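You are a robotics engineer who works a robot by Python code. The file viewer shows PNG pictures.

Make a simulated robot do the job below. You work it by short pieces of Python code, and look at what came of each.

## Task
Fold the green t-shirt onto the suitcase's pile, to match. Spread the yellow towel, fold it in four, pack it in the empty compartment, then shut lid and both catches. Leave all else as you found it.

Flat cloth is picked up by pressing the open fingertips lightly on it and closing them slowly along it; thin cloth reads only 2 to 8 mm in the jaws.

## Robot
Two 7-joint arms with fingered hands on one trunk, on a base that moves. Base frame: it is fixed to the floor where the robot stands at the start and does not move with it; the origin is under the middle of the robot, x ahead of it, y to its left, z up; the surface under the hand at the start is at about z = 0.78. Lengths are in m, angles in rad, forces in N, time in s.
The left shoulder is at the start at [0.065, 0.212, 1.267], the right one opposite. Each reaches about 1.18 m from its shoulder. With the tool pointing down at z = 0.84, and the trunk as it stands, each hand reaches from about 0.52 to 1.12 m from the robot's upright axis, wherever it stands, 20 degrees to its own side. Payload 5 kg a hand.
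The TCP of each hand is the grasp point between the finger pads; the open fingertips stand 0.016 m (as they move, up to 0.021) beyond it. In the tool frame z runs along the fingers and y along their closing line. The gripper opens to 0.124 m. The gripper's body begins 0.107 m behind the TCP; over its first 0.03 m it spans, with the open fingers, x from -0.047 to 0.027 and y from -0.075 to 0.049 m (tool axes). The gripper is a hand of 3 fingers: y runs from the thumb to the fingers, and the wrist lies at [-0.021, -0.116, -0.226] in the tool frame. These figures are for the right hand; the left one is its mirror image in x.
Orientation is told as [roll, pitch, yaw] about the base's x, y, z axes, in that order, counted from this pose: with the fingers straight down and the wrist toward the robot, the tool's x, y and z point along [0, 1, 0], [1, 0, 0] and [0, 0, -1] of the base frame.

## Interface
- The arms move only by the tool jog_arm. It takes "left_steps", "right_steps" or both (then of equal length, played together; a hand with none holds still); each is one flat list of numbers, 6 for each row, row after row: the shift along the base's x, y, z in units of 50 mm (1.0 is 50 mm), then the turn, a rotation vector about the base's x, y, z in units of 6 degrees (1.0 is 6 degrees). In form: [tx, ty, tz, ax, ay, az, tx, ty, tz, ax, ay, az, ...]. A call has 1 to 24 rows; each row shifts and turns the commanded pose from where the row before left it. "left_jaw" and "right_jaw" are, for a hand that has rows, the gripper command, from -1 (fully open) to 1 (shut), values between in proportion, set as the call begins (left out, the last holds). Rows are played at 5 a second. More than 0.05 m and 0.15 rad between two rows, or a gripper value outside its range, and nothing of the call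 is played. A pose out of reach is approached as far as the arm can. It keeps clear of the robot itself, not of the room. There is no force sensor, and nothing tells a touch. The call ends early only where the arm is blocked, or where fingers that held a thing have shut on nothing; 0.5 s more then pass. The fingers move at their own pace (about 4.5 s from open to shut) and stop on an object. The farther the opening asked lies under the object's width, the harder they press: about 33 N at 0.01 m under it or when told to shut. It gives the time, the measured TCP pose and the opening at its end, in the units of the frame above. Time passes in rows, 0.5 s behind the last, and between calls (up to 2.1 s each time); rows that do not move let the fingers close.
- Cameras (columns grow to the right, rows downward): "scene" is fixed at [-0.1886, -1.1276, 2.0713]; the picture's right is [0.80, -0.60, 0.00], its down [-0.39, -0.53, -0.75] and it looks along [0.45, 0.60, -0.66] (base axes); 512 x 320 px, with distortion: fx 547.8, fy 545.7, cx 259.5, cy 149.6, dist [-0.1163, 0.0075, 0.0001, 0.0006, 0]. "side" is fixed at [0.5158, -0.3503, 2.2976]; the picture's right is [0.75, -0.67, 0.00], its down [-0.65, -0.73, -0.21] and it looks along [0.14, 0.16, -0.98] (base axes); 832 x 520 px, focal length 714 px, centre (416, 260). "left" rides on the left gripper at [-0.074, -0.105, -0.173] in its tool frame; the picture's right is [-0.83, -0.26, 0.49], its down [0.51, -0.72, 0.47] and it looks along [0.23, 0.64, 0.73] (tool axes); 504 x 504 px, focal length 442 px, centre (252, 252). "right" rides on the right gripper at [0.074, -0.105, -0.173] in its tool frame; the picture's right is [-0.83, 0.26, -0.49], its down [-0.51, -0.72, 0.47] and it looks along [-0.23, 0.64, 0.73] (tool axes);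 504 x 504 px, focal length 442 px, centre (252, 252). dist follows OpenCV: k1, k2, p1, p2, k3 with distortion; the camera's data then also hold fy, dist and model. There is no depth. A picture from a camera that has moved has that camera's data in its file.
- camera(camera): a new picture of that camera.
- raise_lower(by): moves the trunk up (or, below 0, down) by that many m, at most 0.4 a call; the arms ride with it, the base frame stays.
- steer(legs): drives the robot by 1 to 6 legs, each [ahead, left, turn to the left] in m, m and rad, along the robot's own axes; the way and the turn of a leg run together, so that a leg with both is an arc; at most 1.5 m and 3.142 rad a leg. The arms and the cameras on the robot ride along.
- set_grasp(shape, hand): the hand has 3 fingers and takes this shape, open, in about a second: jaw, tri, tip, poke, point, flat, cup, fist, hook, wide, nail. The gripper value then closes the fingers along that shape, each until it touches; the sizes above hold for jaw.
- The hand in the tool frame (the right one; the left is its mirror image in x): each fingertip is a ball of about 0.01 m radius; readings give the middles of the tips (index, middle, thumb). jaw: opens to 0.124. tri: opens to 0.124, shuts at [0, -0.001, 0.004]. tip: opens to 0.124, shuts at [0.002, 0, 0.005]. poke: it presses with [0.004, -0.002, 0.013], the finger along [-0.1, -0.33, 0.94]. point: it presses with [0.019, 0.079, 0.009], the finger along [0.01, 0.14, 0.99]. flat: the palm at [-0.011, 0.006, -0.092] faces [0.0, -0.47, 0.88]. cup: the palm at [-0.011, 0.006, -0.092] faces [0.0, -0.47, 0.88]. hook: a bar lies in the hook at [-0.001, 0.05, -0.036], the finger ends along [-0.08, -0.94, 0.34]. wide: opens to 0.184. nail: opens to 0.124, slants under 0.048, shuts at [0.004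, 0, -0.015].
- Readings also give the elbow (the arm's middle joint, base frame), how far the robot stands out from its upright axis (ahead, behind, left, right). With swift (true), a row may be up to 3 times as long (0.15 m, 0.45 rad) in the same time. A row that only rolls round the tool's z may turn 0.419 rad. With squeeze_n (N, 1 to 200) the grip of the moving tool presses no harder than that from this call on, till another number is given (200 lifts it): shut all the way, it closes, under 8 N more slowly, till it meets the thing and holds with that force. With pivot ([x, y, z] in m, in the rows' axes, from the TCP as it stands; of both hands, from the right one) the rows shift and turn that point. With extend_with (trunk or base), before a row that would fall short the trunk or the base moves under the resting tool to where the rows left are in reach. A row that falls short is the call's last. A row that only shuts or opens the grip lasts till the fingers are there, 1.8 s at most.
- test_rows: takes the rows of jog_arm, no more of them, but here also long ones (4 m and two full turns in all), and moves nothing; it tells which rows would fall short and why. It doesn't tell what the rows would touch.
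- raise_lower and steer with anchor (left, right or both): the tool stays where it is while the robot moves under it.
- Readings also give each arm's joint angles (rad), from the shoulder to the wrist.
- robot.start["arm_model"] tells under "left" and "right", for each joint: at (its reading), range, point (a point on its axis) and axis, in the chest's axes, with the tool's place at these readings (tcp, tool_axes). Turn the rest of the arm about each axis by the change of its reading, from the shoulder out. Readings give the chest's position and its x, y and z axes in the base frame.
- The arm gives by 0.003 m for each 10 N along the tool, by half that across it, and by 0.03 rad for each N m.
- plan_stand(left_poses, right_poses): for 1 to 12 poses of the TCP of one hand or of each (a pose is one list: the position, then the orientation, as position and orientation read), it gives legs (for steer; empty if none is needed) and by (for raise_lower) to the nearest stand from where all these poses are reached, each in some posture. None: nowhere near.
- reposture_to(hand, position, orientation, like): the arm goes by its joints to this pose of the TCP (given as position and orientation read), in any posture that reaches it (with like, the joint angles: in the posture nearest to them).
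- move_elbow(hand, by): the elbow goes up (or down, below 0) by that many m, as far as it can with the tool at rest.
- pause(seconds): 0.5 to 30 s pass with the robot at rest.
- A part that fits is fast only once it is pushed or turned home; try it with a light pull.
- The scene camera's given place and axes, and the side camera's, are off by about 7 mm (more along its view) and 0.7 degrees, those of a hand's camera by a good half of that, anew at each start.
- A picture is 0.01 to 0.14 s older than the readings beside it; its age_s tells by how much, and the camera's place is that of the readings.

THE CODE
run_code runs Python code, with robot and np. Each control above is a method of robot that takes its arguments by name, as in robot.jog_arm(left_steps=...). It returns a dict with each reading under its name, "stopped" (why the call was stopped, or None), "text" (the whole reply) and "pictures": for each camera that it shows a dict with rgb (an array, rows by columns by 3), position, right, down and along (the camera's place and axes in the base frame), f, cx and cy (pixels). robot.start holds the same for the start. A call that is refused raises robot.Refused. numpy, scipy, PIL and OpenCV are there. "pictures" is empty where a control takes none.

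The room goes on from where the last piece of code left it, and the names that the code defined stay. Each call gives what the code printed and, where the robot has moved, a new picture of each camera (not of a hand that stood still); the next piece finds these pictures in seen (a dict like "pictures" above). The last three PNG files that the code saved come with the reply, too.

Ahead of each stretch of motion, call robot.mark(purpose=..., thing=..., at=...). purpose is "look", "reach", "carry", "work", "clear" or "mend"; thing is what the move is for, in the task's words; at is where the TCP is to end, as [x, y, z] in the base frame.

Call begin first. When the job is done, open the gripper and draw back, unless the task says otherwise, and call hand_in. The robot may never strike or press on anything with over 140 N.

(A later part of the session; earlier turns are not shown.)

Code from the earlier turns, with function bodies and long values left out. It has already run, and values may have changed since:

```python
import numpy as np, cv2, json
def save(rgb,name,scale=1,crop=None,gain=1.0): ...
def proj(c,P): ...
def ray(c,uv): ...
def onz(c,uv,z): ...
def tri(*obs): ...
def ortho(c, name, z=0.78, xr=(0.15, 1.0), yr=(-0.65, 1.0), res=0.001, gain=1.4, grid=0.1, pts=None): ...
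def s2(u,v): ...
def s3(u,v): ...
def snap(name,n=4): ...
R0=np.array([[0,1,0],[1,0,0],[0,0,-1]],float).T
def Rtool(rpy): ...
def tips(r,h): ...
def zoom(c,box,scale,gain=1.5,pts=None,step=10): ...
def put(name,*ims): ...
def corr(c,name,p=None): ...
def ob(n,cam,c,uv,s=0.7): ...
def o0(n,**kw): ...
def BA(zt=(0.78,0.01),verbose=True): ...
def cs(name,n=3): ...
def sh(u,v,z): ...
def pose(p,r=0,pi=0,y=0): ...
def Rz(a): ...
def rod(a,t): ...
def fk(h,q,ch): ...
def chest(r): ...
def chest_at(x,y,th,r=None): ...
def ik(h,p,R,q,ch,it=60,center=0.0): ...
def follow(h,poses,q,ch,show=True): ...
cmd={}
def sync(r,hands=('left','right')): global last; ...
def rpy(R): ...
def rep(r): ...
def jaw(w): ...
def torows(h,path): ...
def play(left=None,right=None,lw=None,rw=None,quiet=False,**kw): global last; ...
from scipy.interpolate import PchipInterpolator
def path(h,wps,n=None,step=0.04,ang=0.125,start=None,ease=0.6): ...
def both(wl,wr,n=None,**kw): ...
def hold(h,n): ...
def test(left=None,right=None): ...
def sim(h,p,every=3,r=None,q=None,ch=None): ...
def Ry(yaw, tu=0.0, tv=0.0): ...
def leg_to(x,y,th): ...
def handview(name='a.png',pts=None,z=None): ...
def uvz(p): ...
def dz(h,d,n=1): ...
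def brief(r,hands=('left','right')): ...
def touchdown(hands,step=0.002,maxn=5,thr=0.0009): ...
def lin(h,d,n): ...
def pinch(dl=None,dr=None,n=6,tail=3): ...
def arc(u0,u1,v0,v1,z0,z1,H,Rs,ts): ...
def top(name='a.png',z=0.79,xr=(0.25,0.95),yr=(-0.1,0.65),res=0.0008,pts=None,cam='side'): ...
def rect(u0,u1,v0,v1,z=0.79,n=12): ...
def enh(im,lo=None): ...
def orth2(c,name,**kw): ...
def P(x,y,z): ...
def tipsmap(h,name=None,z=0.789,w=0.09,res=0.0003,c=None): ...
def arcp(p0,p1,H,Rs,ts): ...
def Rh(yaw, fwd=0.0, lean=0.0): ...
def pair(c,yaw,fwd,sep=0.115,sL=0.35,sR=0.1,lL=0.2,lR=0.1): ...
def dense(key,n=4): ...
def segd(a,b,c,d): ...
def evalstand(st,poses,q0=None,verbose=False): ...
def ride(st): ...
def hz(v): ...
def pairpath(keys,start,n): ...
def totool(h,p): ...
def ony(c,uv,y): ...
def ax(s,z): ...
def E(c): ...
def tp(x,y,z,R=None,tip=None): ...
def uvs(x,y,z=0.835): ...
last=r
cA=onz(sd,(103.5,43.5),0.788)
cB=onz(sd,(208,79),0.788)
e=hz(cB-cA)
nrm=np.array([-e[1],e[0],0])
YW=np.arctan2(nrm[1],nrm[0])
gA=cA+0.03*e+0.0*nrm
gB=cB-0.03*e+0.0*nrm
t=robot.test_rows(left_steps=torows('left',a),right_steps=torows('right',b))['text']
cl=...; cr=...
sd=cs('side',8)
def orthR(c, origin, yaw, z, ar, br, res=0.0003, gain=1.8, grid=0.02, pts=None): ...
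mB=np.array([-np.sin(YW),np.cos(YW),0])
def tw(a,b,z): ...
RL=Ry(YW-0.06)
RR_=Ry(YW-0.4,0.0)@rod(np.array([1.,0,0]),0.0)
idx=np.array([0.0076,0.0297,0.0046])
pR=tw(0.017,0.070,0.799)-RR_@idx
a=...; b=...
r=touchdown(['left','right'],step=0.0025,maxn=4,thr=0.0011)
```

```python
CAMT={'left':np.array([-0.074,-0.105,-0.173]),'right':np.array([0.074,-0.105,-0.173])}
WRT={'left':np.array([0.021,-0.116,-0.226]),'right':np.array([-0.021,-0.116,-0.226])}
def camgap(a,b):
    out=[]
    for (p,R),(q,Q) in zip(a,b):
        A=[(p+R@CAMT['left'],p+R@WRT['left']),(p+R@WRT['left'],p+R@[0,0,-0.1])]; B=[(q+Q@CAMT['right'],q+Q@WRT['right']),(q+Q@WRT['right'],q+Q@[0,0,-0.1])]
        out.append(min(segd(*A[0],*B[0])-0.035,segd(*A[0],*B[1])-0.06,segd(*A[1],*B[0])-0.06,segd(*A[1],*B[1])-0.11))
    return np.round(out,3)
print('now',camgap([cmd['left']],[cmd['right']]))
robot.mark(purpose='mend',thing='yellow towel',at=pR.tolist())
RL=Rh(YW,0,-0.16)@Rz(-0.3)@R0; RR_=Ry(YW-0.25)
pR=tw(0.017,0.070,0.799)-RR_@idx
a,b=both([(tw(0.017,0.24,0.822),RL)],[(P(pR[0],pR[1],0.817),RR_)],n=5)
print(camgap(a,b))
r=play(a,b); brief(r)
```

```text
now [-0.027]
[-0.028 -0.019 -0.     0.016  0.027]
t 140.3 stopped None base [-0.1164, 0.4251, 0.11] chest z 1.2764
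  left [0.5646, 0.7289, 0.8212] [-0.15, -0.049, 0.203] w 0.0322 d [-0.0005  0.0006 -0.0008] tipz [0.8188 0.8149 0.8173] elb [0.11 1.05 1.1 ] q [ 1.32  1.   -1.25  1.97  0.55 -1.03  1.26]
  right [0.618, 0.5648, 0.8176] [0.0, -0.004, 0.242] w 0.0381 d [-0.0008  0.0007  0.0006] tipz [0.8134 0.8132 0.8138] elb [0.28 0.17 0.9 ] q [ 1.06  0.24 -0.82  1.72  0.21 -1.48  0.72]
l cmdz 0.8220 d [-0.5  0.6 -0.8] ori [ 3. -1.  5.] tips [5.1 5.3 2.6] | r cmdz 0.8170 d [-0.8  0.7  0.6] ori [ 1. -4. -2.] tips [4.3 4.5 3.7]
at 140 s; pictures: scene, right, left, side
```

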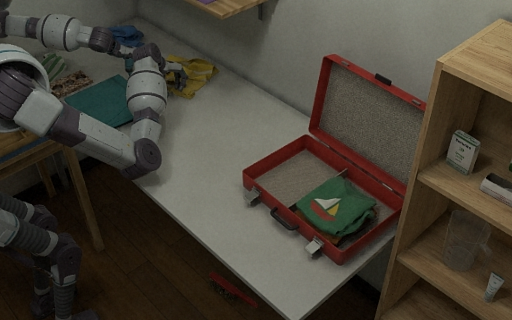

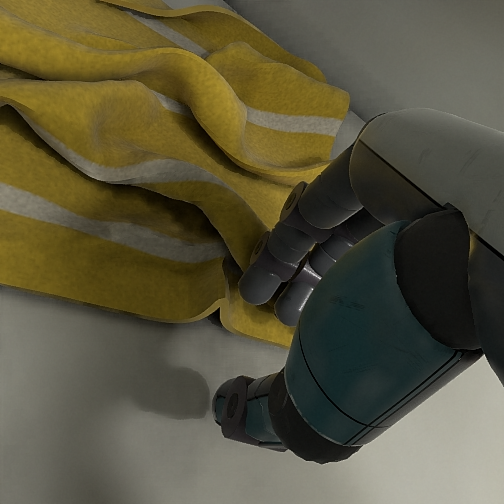

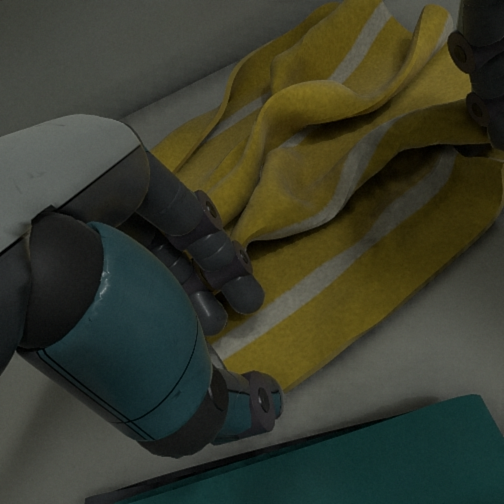

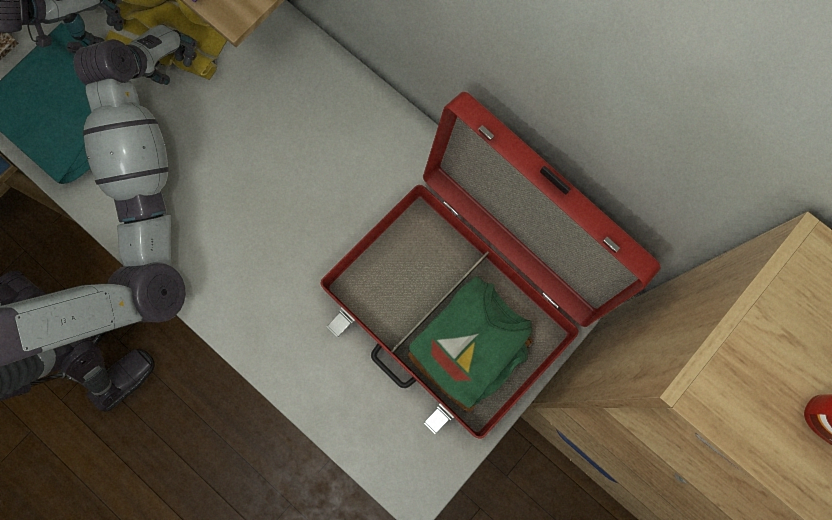

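```python
robot.mark(purpose='work',thing='yellow towel',at=(pR-0.05*nrm).tolist())
r=play(right=path('right',[(P(pR[0],pR[1],0.8035)-0.002*nrm,RR_)],3),quiet=True); brief(r)
r=touchdown(['right'],step=0.002,maxn=4,thr=0.001)
b=lin('right',-0.05*nrm-0.008*mB,7); b+=[(b[-1][0]+[0,0,0.008],RR_),(b[-1][0]+[0,0,0.02]-0.005*mB,RR_)]
print(camgap(hold('left',len(b)),b))
r=play(right=b)
put('a.png',orthR(cs('left',2),cB,YW,0.789,(-0.08,0.12),(0.1,0.32),pts=tips(r,'left')),orthR(cs('side',6),cB,YW,0.789,(-0.08,0.12),(-0.06,0.16),pts=tips(r,'right')))
```

```text
l cmdz 0.8220 d [-0.6  0.6 -0.9] ori [ 3. -1.  5.] tips [5.1 5.3 2.6] | r cmdz 0.8035 d [-0.4  0.4  0.6] ori [ 0. -2. -2.] tips [4.3 4.5 3.7]
r cmdz 0.8015 d [-0.3  0.4  1.3] ori [ 1. -4. -2.] tips [4.3 4.5 3.7]
r cmdz 0.7995 d [0.1 0.3 2. ] ori [ 2. -7. -2.] tips [3.4 5.2 3.7]
right touch at 0.7995 0.0014 0.0012
[0.032 0.034 0.036 0.039 0.042 0.046 0.051 0.049 0.051]
t 144.8 stopped None base [-0.1164, 0.4251, 0.11] chest z 1.2761
  left [0.5646, 0.7289, 0.821] [-0.15, -0.049, 0.203] w 0.0322 d [-0.0005  0.0006 -0.001 ] tipz [0.8186 0.8147 0.8171] elb [0.11 1.05 1.1 ] q [ 1.32  1.   -1.25  1.97  0.55 -1.03  1.26]
  right [0.5792, 0.5285, 0.8196] [0.0, -0.004, 0.243] w 0.0388 d [0.     0.0005 0.0001] tipz [0.8146 0.8145 0.8158] elb [0.25 0.13 0.89] q [ 1.    0.32 -0.81  1.87  0.22 -1.52  0.74]
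at 145 s; pictures: scene, right, side, a.png
```

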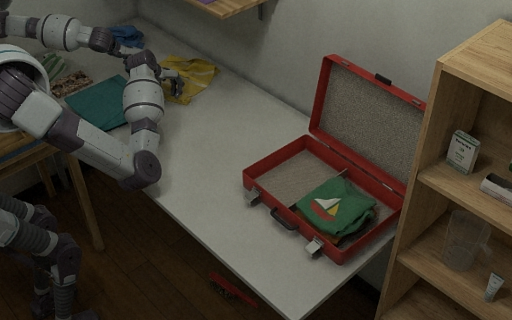

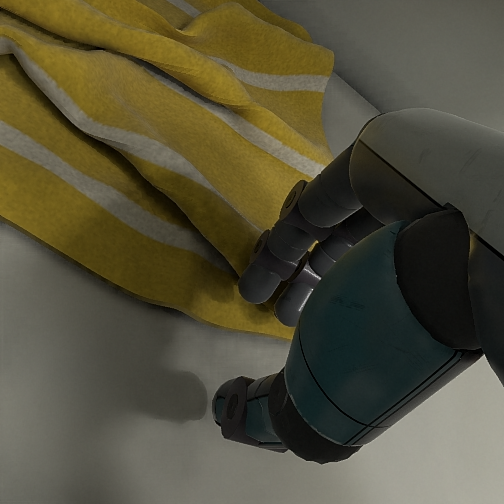

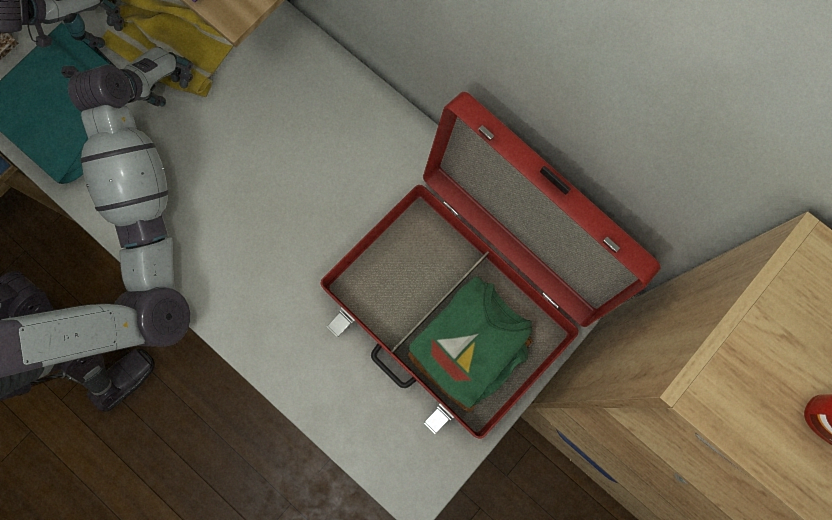

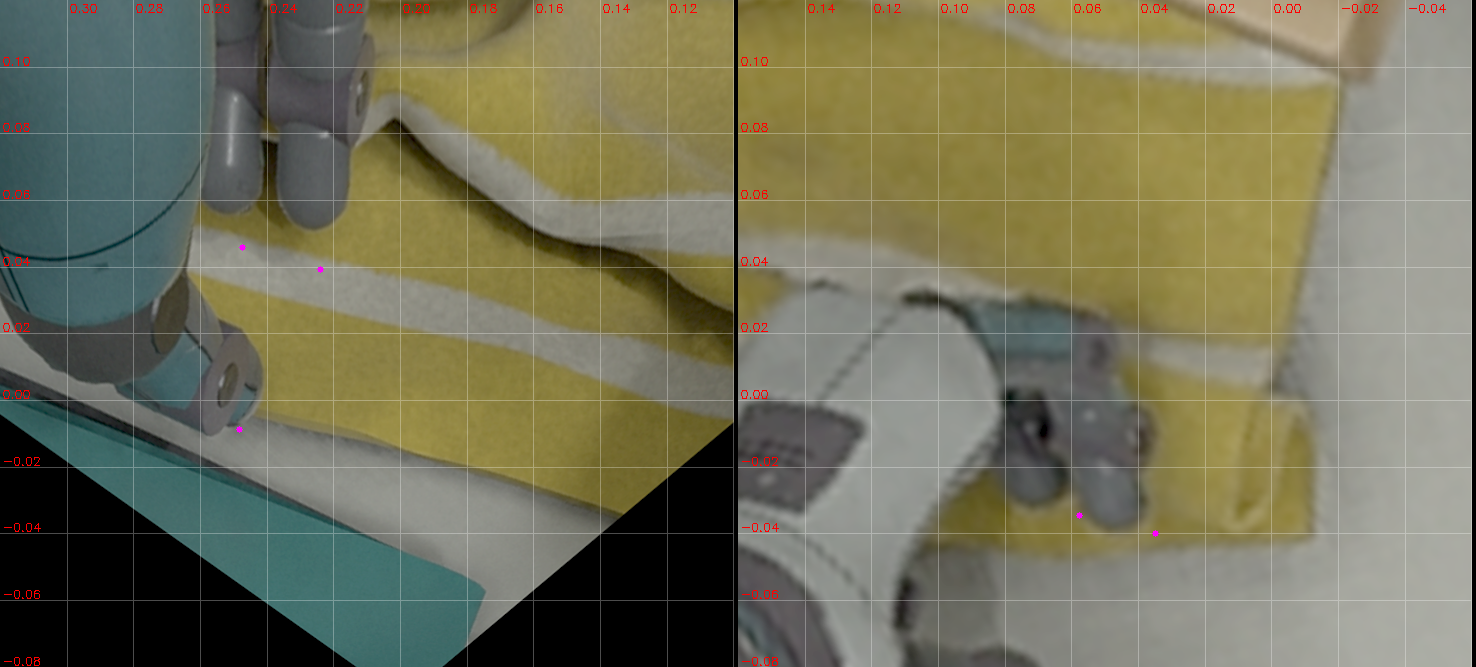

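```python
put('a.png',orthR(cs('right',4),cB,YW,0.789,(-0.09,0.10),(-0.02,0.26),res=0.00025,pts=tips(last,'right'),gain=2.0))
```

```text
at 145 s; pictures: a.png
```

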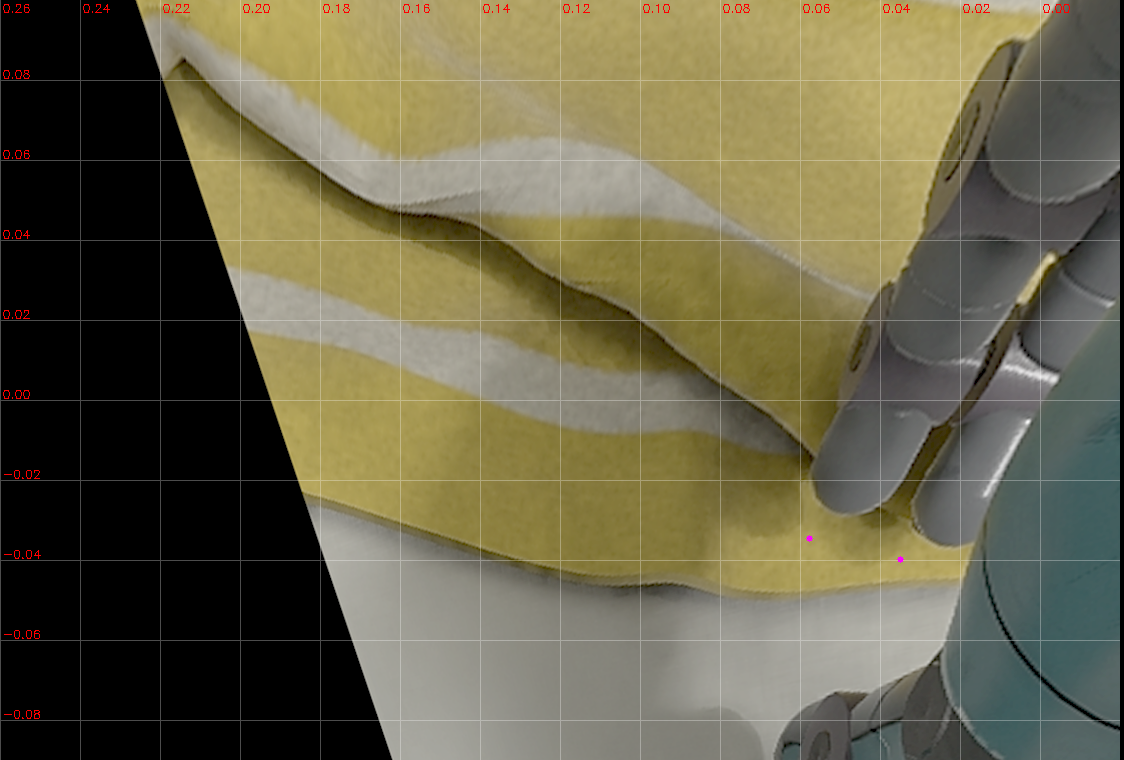

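```python
def place(h,R,ptip,which,w):
    # TCP pose that puts fingertip 'which' (0 index,2 thumb) at ptip for opening w
    s=1 if h=='right' else -1
    t={0:np.array([0.008*s,w/2+0.0095,0.005]),1:np.array([-0.015*s,w/2+0.0095,0.005]),2:np.array([0,-w/2-0.010,0.0035])}[which]
    return np.array(ptip)-R@t
RL=Rh(YW,0.02,-0.06)@Rz(-0.52)@R0; RR_=Ry(YW-0.17)
pL=place('left',RL,tw(-0.003,0.249,0.801),2,0.03); pR=place('right',RR_,tw(-0.051,0.088,0.801),2,0.026)
print(pL,pR)
a,b=both([(pL+[0,0,0.012],RL),(pL,RL)],[(pR+[0,0,0.016],RR_),(pR,RR_)],n=7)
print(camgap(a,b))
robot.mark(purpose='reach',thing='yellow towel',at=pR.tolist())
r=play(a,b,lw=0.03,rw=0.026,quiet=True); brief(r)
r=touchdown(['left','right'],step=0.002,maxn=4,thr=0.0011)
put('a.png',orthR(cs('left',2),cB,YW,0.789,(-0.06,0.10),(0.14,0.32),pts=tips(r,'left')),orthR(cs('right',2),cB,YW,0.789,(-0.09,0.07),(0.0,0.2),pts=tips(r,'right')))
```

```text
[0.568  0.7263 0.8057] [0.5992 0.5696 0.8045]
[0.044 0.035 0.026 0.023 0.025 0.026 0.026]
l cmdz 0.8057 d [-0.4 -0.  -0.5] ori [0. 3. 1.] tips [4.6 4.8 3.8] | r cmdz 0.8045 d [0.2 1.  1.8] ori [-5. -2. -3.] tips [4.2 3.2 2.6]
l cmdz 0.8037 d [-0.4  0.2  0.5] ori [0. 3. 1.] tips [4.6 4.8 4.4] | r cmdz 0.8025 d [-0.4  1.   3. ] ori [-3. -5. -1.] tips [5.3 4.6 2.6]
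left touch at 0.8037 0.001 0.0011
right touch at 0.8025 0.0012 0.0019
at 148 s; pictures: scene, right, left, side, a.png
```

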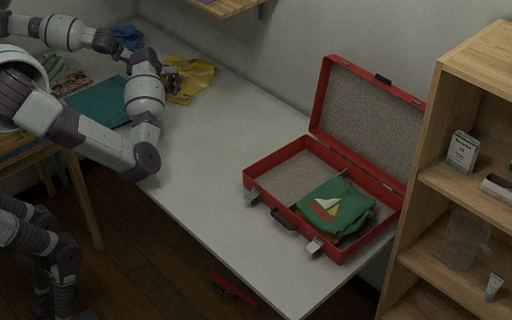

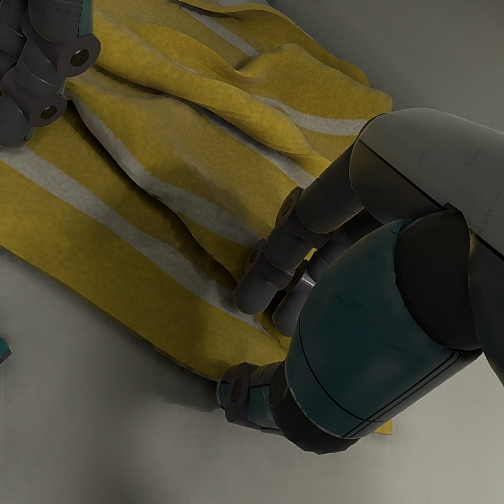

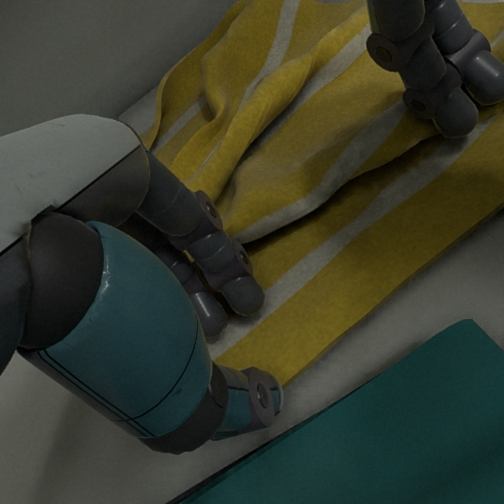

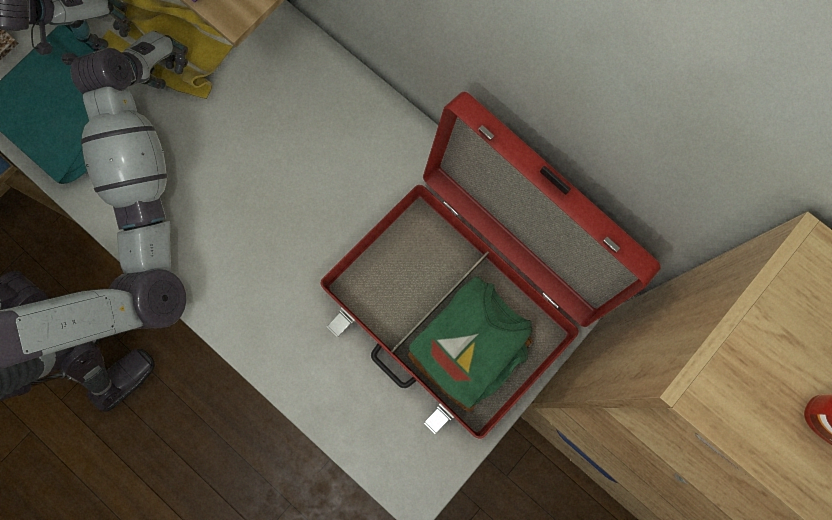

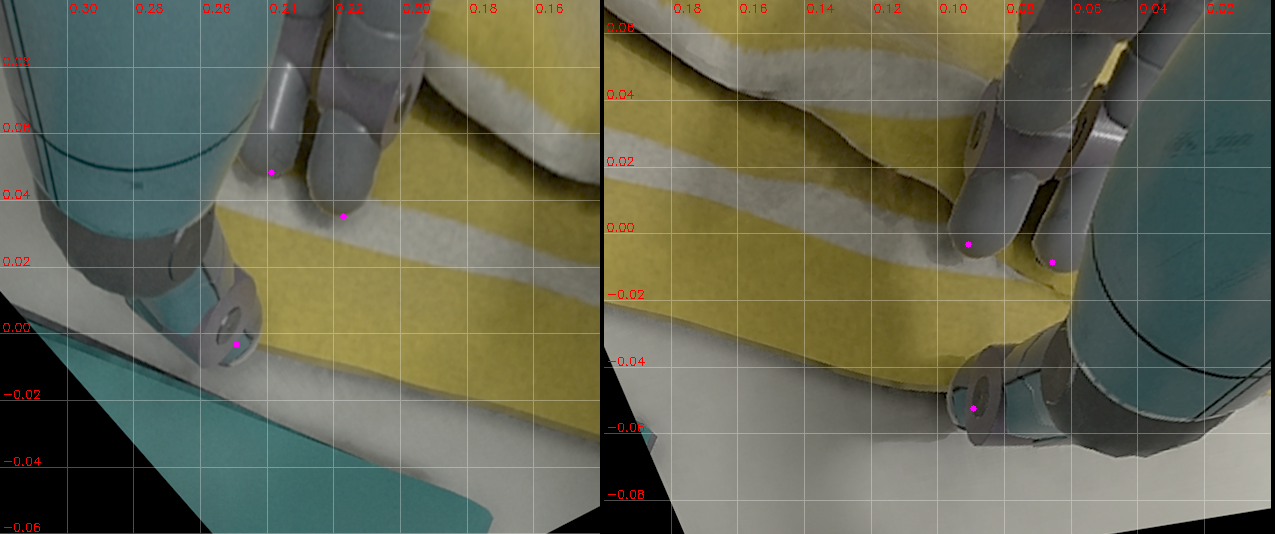

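```python
RL=Rh(YW,0.0,-0.06)@Rz(-0.52)@rod(np.array([0,-1.,0]),0.07)@R0; RR_=Rh(YW-0.17,0.10,-0.07)@R0
pL=P(pL[0]-0.001,pL[1],0.8015); pR=P(pR[0]-0.002,pR[1]-0.001,0.8008)
a,b=both([(pL,RL)],[(pR,RR_)],n=2); print(camgap(a,b))
r=play(a,b,quiet=True); brief(r); print(tips(r,'left')[:,2],tips(r,'right')[:,2])
robot.mark(purpose='work',thing='yellow towel',at=[0.40,0.17,0.81])
a=lin('left',0.010*hz(RL[:,1]),5); b=lin('right',0.006*hz(RR_[:,1]),5); a+=[a[-1]]*3; b+=[b[-1]]*3
RR2=Rh(YW-0.17,0.10,0.05)@R0
a+=path('left',[(a[-1][0]+[0,-0.005,0.06],RL)],5,start=a[-1]); b+=path('right',[(b[-1][0]+[0,-0.008,0.06],RR2)],5,start=b[-1])
print(camgap(a,b))
r=play(a,b,lw=0,rw=0); print(r['left_fingertips'],r['right_fingertips'])
```

```text
[0.022 0.02 ]
l cmdz 0.8015 d [-1.1  0.3  1.2] ori [ 1. -0. -2.] tips [3.6 4.3 1.8] | r cmdz 0.8008 d [0.1 0.7 2.2] ori [ 1. -9.  4.] tips [7.  5.2 2.6]
[0.8014 0.7998 0.7993] [0.798  0.8014 0.7978]
[0.019 0.019 0.018 0.017 0.017 0.017 0.017 0.017 0.02  0.025 0.031 0.036 0.039]
t 151.6 stopped stopped in row 13 (left hand): the held thing left the tool; the commanded pose is now the measured one base [-0.1164, 0.4251, 0.11] chest z 1.2766
  left [0.5763, 0.7215, 0.8607] [-0.051, -0.1, -0.024] w 0.0 d [-0.0007  0.0004 -0.0008] tipz [0.8594 0.8568 0.8664] elb [0.12 1.06 1.12] q [ 1.41  1.02 -1.28  1.98  0.62 -0.98  1.02]
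  right [0.603, 0.5636, 0.8613] [0.051, -0.096, 0.323] w 0.0 d [0.0002 0.0011 0.0005] tipz [0.8566 0.8578 0.8561] elb [0.27 0.14 0.9 ] q [ 1.05  0.3  -0.8   1.85  0.26 -1.43  0.7 ]
time_s: 151.6
left_position: [0.5763, 0.7215, 0.8607]
left_orientation: [-0.051, -0.1, -0.024]
left_gripper_width: 0.0
left_shape: jaw
left_fingertips: [[-0.0074, 0.0007, 0.0018], [0.0162, 0.0057, 0.0037], [0.0031, 0.0096, -0.0049]]
left_joint angles: [1.412, 1.016, -1.281, 1.981, 0.621, -0.979, 1.019]
left_elbow: [0.1171, 1.0568, 1.1199]
right_position: [0.603, 0.5636, 0.8613]
right_orientation: [0.051, -0.096, 0.323]
right_gripper_width: 0.0
right_shape: jaw
right_fingertips: [[0.0097, 0.0029, 0.0055], [-0.0152, 0.0007, 0.0028], [-0.0002, -0.0109, 0.0042]]
right_joint angles: [1.051, 0.3, -0
[[-0.0074, 0.0007, 0.0018], [0.0162, 0.0057, 0.0037], [0.0031, 0.0096, -0.0049]] [[0.0097, 0.0029, 0.0055], [-0.0152, 0.0007, 0.0028], [-0.0002, -0.0109, 0.0042]]
at 152 s; pictures: scene, right, left, side
```

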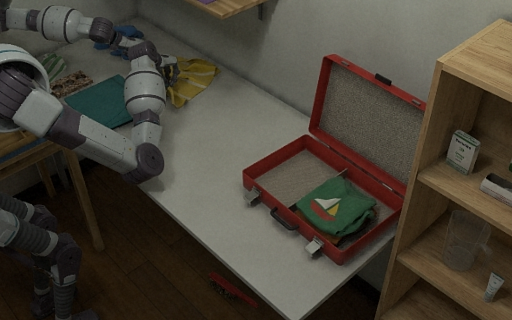

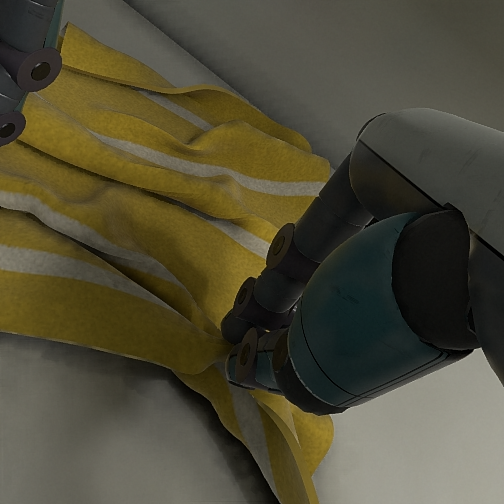

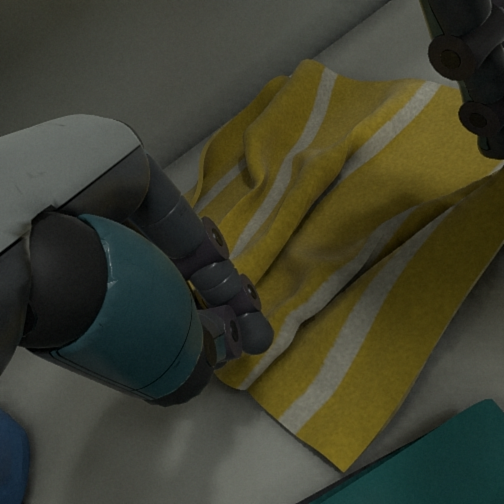

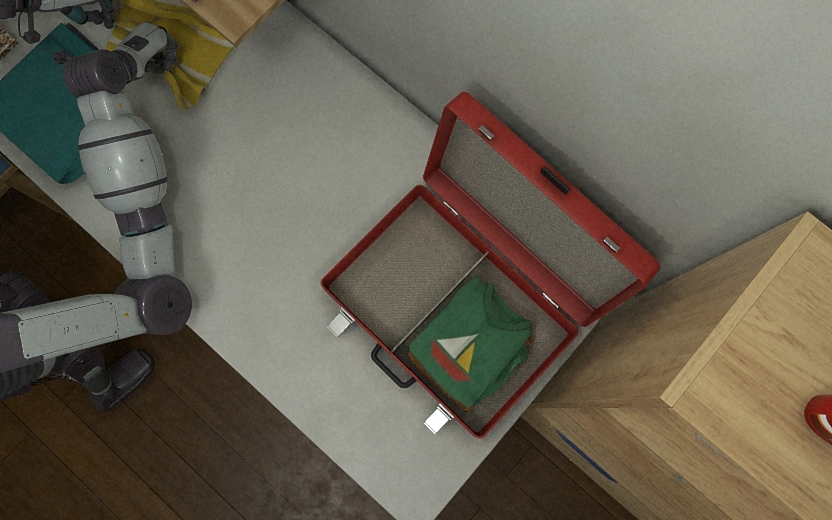

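```python
cl=cs('left',4); cr=cs('right',4); sd=cs('side',8); sc=cs('scene',8)
put('a.png',zoom(cr,(60,220,350,504),3,gain=2.0,step=20),zoom(sd,(130,10,240,120),7,gain=1.6))
put('b.png',zoom(cl,(200,40,504,490),2,gain=2.2,step=20),zoom(sc,(150,50,225,115),10,gain=1.6))
print(onz(cl,(345,471),0.788),onz(cl,(281,426),0.788),onz(cl,(420,350),0.788))
```

```text
[0.5296 0.7154 0.788 ] [0.5658 0.7414 0.788 ] [0.5692 0.6517 0.788 ]
at 152 s; pictures: a.png, b.png
```

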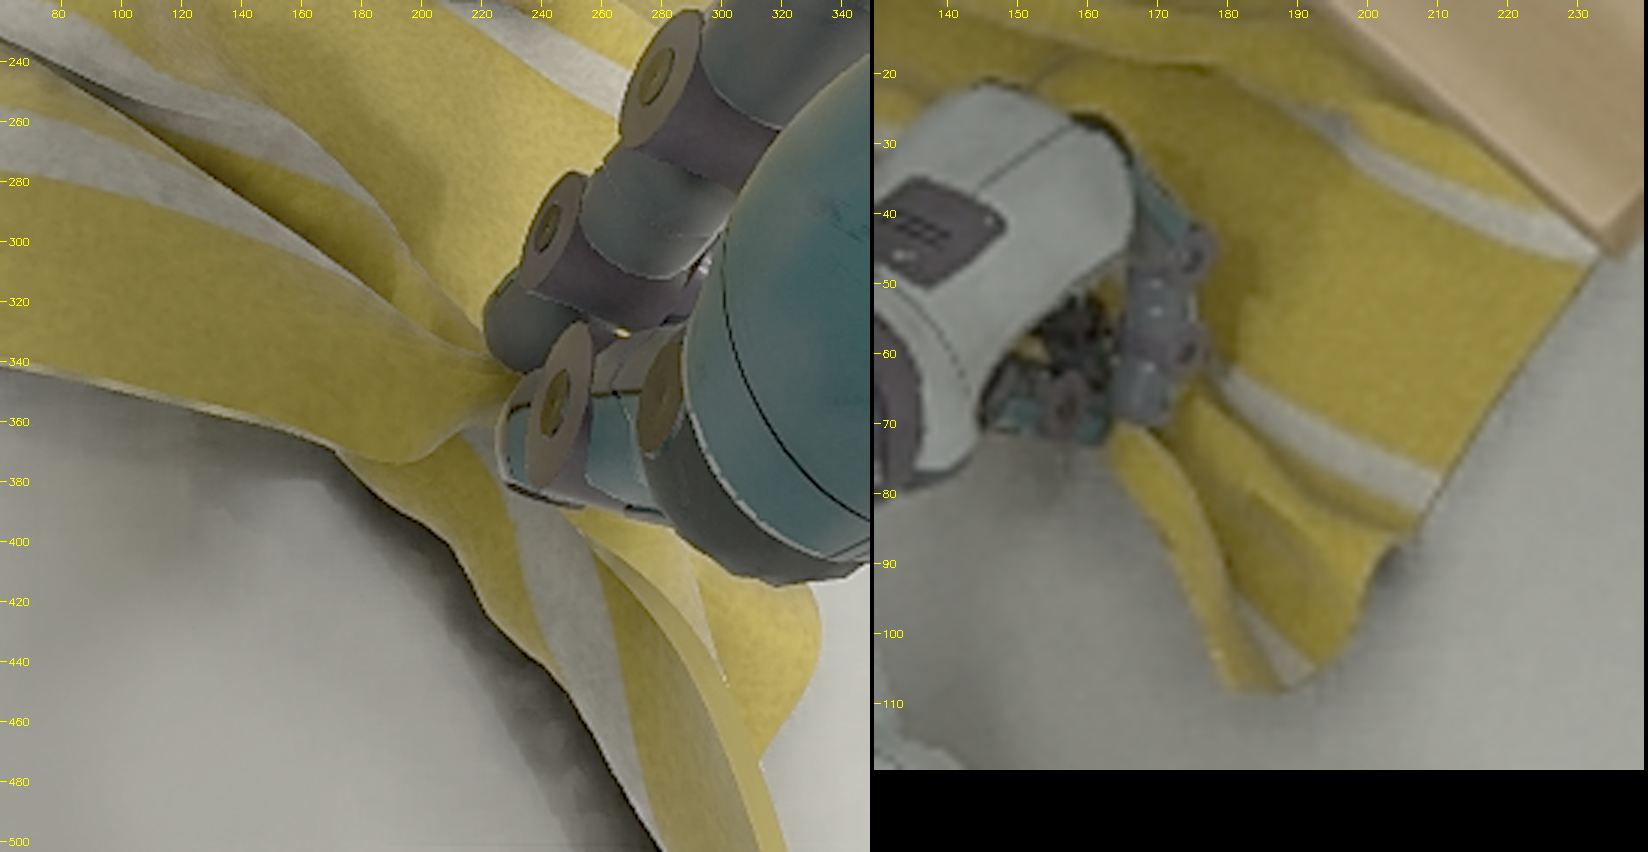

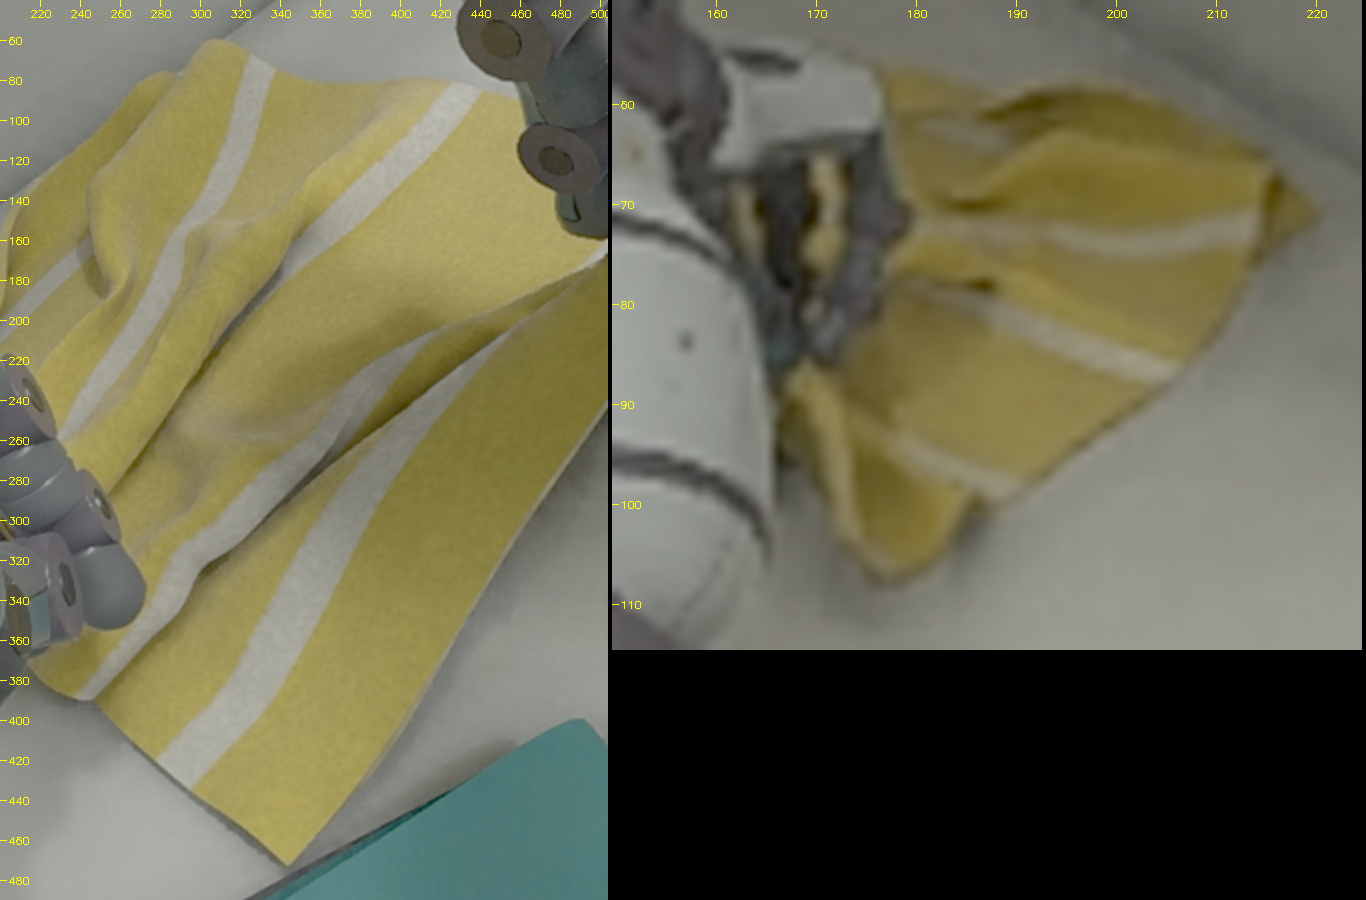

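```python
robot.mark(purpose='mend',thing='yellow towel',at=[0.57,0.707,0.80])
yd=-0.2; dg=np.array([np.cos(yd),np.sin(yd),0]); RL=Rh(yd,0.025,0)@R0
cA=P(0.5296,0.7154,0)
pL=place('left',RL,cA+0.014*dg+[0,-0.002,0.802],2,0.04); print(pL)
a=path('left',[(pL+[0.003,0.002,0.045],RL),(pL+[0,0,0.012],RL),(pL,RL)],10); print(camgap(a,hold('right',len(a))))
r=play(left=a,lw=0.04,quiet=True); brief(r)
r=touchdown(['left'],step=0.002,maxn=5,thr=0.0019); print(tips(r,'left'))
put('a.png',tipsmap('left',z=0.788))
```

```text
[0.5726 0.7047 0.8062]
[0.038 0.037 0.036 0.035 0.035 0.035 0.038 0.043 0.047 0.05 ]
l cmdz 0.8062 d [ 0.3 -0.3  0.9] ori [-3. -4. -3.] tips [5.2 5.1 3.2] | r cmdz 0.8613 d [-0.1  0.  -0.1] ori [-2. -1. -0.] tips [5.5 2.8 4.2]
l cmdz 0.8042 d [-0.  -0.1  1.7] ori [-1. -6. -2.] tips [5.2 5.1 3.7]
left touch at 0.8042 0.0008 0.0022
[[0.6001 0.6894 0.8016]
 [0.6055 0.7131 0.8017]
 [0.5417 0.7112 0.8012]]
at 155 s; pictures: scene, left, side, a.png
```

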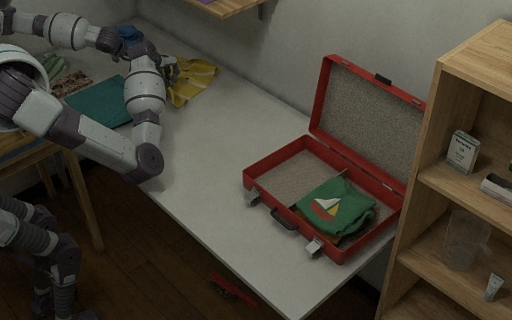

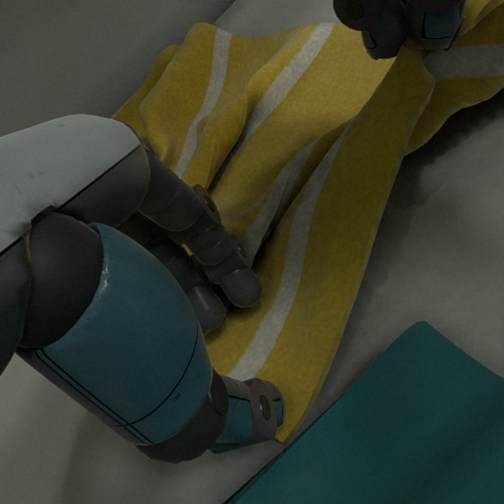

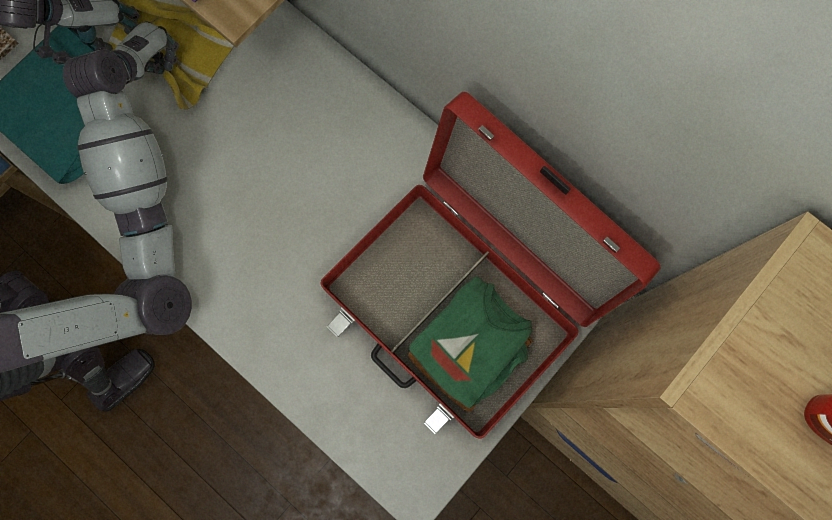

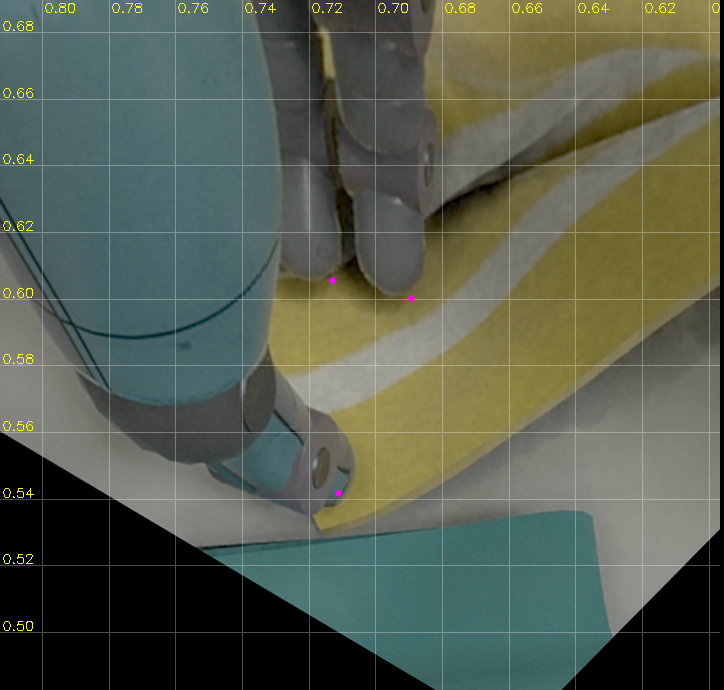

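```python
RL=Rh(yd,0.085,0)@R0; p=cmd['left'][0]
r=play(left=path('left',[(P(p[0]-0.002,p[1],0.8005),RL)],2),quiet=True); brief(r); print(tips(r,'left')[:,2])
a=lin('left',0.013*dg,7); a+=[a[-1]]*3
r=play(left=a,lw=0,quiet=True); brief(r); print(r['left_fingertips'])
put('a.png',zoom(cs('left',2),(160,230,400,450),3.4,gain=2.4,step=20))
```

```text
l cmdz 0.8005 d [-0.5  0.   4.7] ori [ 3.  3. -1.] tips [5.2 5.1 3.5] | r cmdz 0.8613 d [-0.6 -0.1  0.2] ori [-2. -1. -0.] tips [5.5 2.8 4.2]
[0.8024 0.8027 0.7992]
l cmdz 0.8005 d [-0.4 -1.   4. ] ori [ 4. -2. -3.] tips [3.9 4.1 3.6] | r cmdz 0.8613 d [-0.5 -0.2  0.3] ori [-2. -1. -0.] tips [5.5 2.8 4.2]
[[-0.0092, 0.0003, 0.0039], [0.0145, 0.004, 0.0041], [0.0, -0.0098, 0.0036]]
at 159 s; pictures: scene, left, side, a.png
```

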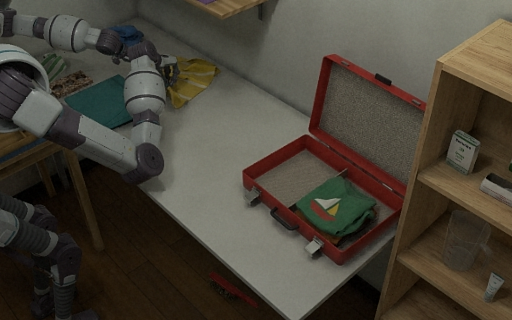

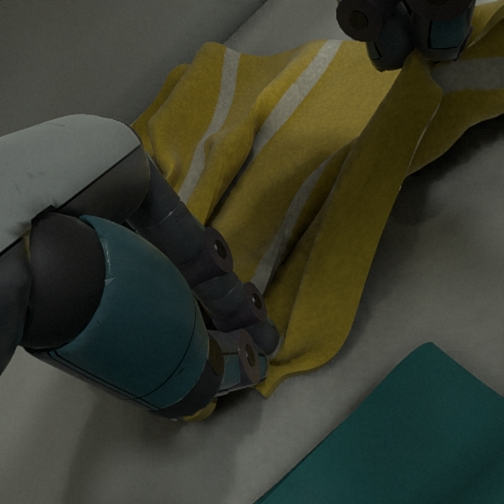

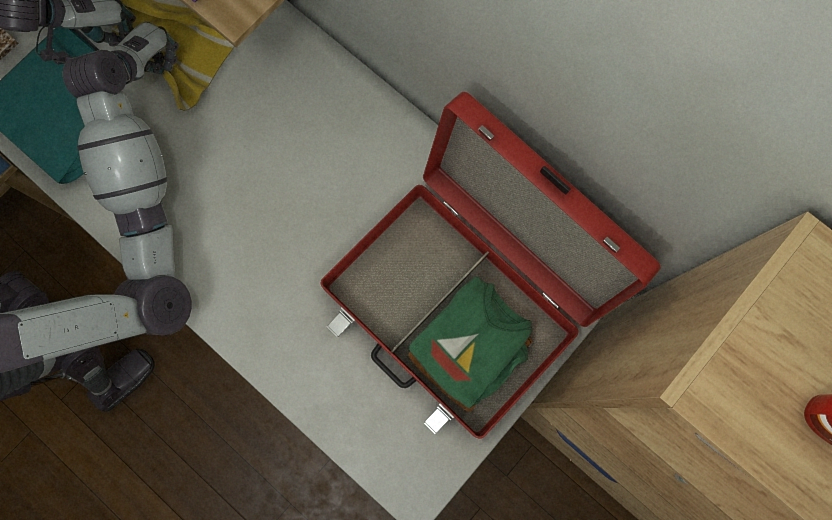

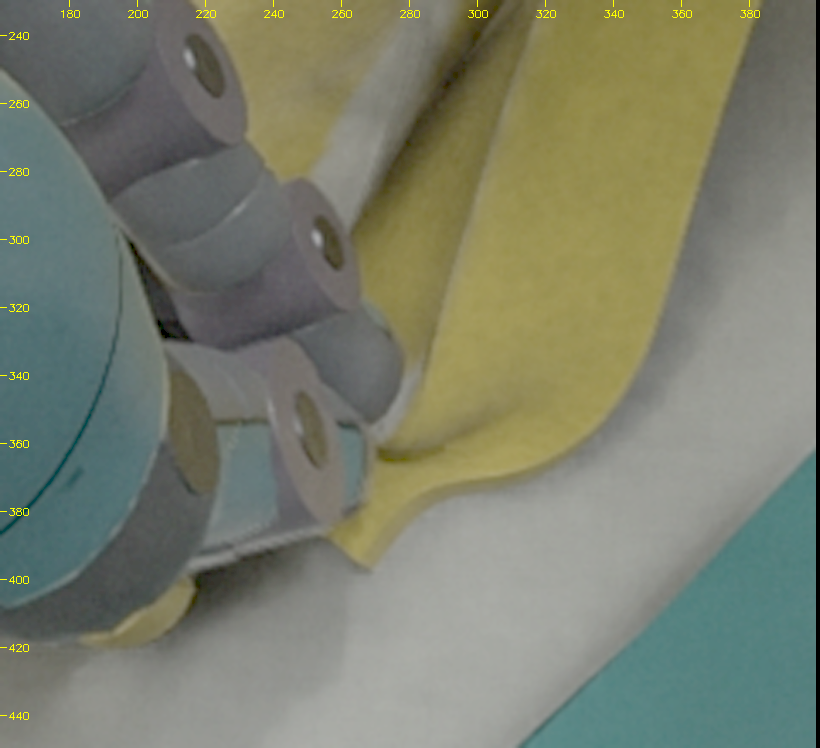

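```python
def tpair(c,yaw,fwd,sep=0.152,rl=-0.7,rr=-0.05,da=0.012):
    n=np.array([np.cos(yaw),np.sin(yaw),0]); m=np.array([-np.sin(yaw),np.cos(yaw),0]); c=np.array(c,float)
    return (c+m*sep/2+n*da/2,Rh(yaw,fwd)@Rz(rl)@R0),(c-m*sep/2-n*da/2,Rh(yaw,fwd)@Rz(rr)@R0)
K=[((0.595,0.615,0.885),0.35,0.1),((0.605,0.53,0.96),0.55,0.15),((0.59,0.41,1.01),0.72,0.2),((0.52,0.325,0.97),0.8,0.15),((0.44,0.247,0.90),0.8,0.1),((0.40,0.21,0.875),0.8,0.05)]
W=[tpair(*k) for k in K]
a,b=both([w[0] for w in W],[w[1] for w in W],n=26)
print(len(a),camgap(a,b)); print(np.round([np.linalg.norm(p[0]-q[0]) for p,q in zip(a,b)],3))
print(evalstand(last['robot x, y, heading'],list(zip(a,b)),None,True))
```

```text
26 [0.054 0.057 0.061 0.068 0.075 0.08  0.08  0.075 0.069 0.068 0.067 0.064 0.06  0.053 0.049 0.047 0.046 0.045 0.044 0.043 0.043 0.043 0.043 0.043 0.043 0.042]
[0.158 0.163 0.169 0.176 0.184 0.189 0.189 0.184 0.178 0.177 0.176 0.173 0.169 0.163 0.159 0.157 0.156 0.155 0.154 0.154 0.153 0.153 0.153 0.153 0.153 0.152]
l [0.58 0.7  0.82] e0.000 [ 1.41  0.97 -1.34  1.9   0.65 -0.87  0.81] elb [0.13 1.04 1.11] wr [0.45 0.75 1.03]
r [0.61 0.56 0.87] e0.000 [ 1.06  0.31 -0.8   1.86  0.25 -1.45  0.69] elb [0.27 0.14 0.91] wr [0.49 0.49 1.08]
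l [0.57 0.69 0.88] e0.000 [ 1.52  0.99 -1.34  1.98  0.79 -0.93  0.66] elb [0.14 1.05 1.14] wr [0.45 0.74 1.1 ]
r [0.63 0.51 0.91] e0.000 [ 1.11  0.38 -0.75  1.89  0.35 -1.45  0.6 ] elb [0.29 0.11 0.93] wr [0.5  0.44 1.12]
l [0.57 0.61 0.95] e0.000 [ 1.58  0.84 -1.3   2.1   0.64 -1.28  0.97] elb [0.2  1.01 1.14] wr [0.43 0.63 1.17]
r [0.64 0.44 0.97] e0.000 [ 1.14  0.52 -0.64  1.95  0.61 -1.38  0.41] elb [0.29 0.04 0.96] wr [0.52 0.35 1.18]
l [0.55 0.48 1.01] e0.000 [ 1.66  0.53 -1.32  2.13  0.54 -1.71  1.24] elb [0.3  0.9  1.13] wr [0.4  0.48 1.22]
r [0.63 0.34 1.01] e0.000 [ 1.09  0.74 -0.48  1.99  0.94 -1.27  0.17] elb [ 0.25 -0.06  1.  ] wr [0.53 0.22 1.21]
l [0.47 0.38 0.97] e0.000 [ 1.59  0.3  -1.4   2.15  0.46 -1.95  1.48] elb [0.34 0.8  1.09] wr [0.33 0.37 1.18]
r [0.56 0.25 0.96] e0.000 [ 0.83  0.96 -0.36  2.12  1.09 -1.16  0.06] elb [ 0.15 -0.14  1.02] wr [0.46 0.14 1.17]
l [0.41 0.32 0.91] e0.000 [ 1.57  0.18 -1.57  2.15  0.45 -1.98  1.68] elb [0.35 0.74 1.07] wr [0.27 0.31 1.13]
r [0.5  0.2  0.91] e0.000 [ 0.55  1.12 -0.24  2.18  1.13 -0.99  0.02] elb [ 0.08 -0.19  1.06] wr [0.41 0.09 1.12]
l [0.36 0.28 0.88] e0.000 [ 1.56  0.09 -1.66  2.13  0.47 -1.98  1.82] elb [0.35 0.7  1.06] wr [0.23 0.28 1.1 ]
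r [0.46 0.16 0.88] e0.000 [ 0.32  1.25 -0.13  2.22  1.16 -0.87  0.01] elb [ 0.04 -0.22  1.11] wr [0.38 0.06 1.1 ]
(np.float64(0.0002), np.float64(0.03), np.float64(0.91), np.float64(0.26))
at 159 s; pictures: none, as the robot has not moved
```

```python
robot.mark(purpose='work',thing='yellow towel',at=[0.46,0.16,0.82])
r=play(left=path('left',[(P(0.586,0.705,0.862),RL)],4))
def kpath(keys,n,f,ease=0.5):
    A=np.array([list(k[0])+list(k[1:]) for k in keys])
    d=np.maximum(np.linalg.norm(np.diff(A[:,:3],axis=0),axis=1)/0.04,np.linalg.norm(np.diff(A[:,3:],axis=0),axis=1)/0.1); s=np.r_[0,np.cumsum(d)]
    t=np.linspace(0,1,n+1)[1:]; t=(t-ease*np.sin(2*np.pi*t)/(2*np.pi))*s[-1]
    Q=PchipInterpolator(s,A)(t); pp=[f(q[:3],*q[3:]) for q in Q]
    return [p[0] for p in pp],[p[1] for p in pp]
K=[((0.595,0.634,0.862),0.2,0.1)]+K
a,b=kpath(K,26,tpair)
n8=np.array([np.cos(0.8),np.sin(0.8),0]); c0=P(0.42,0.18,0.8)
F=[tpair(c0+n8*s+[0,0,h],0.8,f,sep=0.235,rl=-0.3,rr=0.0,da=0) for s,h,f in[(0.1,0.1,0),(0.3,0.1,0),(0.43,0.05,0),(0.43,0,0),(0.38,0.08,0.05),(0.22,0.13,0.15),(0.08,0.08,0.2),(0.02,0.02,0.25)]]
for st in[(-0.13,0.15,0.35),(-0.15,0.1,0.35),(-0.12,0.05,0.45),(-0.1,0.0,0.5),(-0.1,0.1,0.25)]:
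    print(st,evalstand(st,list(zip(a,b))),evalstand(st,list(zip(a,b))+F))
```

```text
t 159.9 stopped None base [-0.1164, 0.4251, 0.11] chest z 1.2762
  left [0.5861, 0.7045, 0.8626] [0.002, -0.086, -0.203] w 0.0 d [ 0.0001 -0.0005  0.0006] tipz [0.8587 0.8594 0.8583] elb [0.13 1.05 1.13] q [ 1.46  0.99 -1.32  1.94  0.72 -0.92  0.81]
  right [0.6029, 0.5635, 0.8615] [0.049, -0.096, 0.323] w 0.0 d [-0.0001 -0.0001  0.0002] tipz [0.8568 0.858  0.8563] elb [0.27 0.14 0.9 ] q [ 1.05  0.3  -0.8   1.85  0.26 -1.43  0.7 ]
(-0.13, 0.15, 0.35) (np.float64(0.0002), np.float64(0.15), np.float64(0.94), np.float64(0.26)) (np.float64(0.0002), np.float64(0.03), np.float64(0.94), np.float64(0.26))
(-0.15, 0.1, 0.35) (np.float64(0.0002), np.float64(0.18), np.float64(0.93), np.float64(0.26)) (np.float64(0.0002), np.float64(0.1), np.float64(0.93), np.float64(0.26))
(-0.12, 0.05, 0.45) (np.float64(0.0002), np.float64(0.15), np.float64(0.92), np.float64(0.26)) (np.float64(0.0002), np.float64(0.15), np.float64(0.92), np.float64(0.26))
(-0.1, 0.0, 0.5) (np.float64(0.0002), np.float64(0.14), np.float64(0.91), np.float64(0.25)) (np.float64(0.0002), np.float64(0.14), np.float64(0.91), np.float64(0.25))
(-0.1, 0.1, 0.25) (np.float64(0.0019), np.float64(0.03), np.float64(0.91), np.float64(0.26)) (np.float64(0.0019), np.float64(0.03), np.float64(0.91), np.float64(0.26))
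at 160 s; pictures: scene, left, side
```

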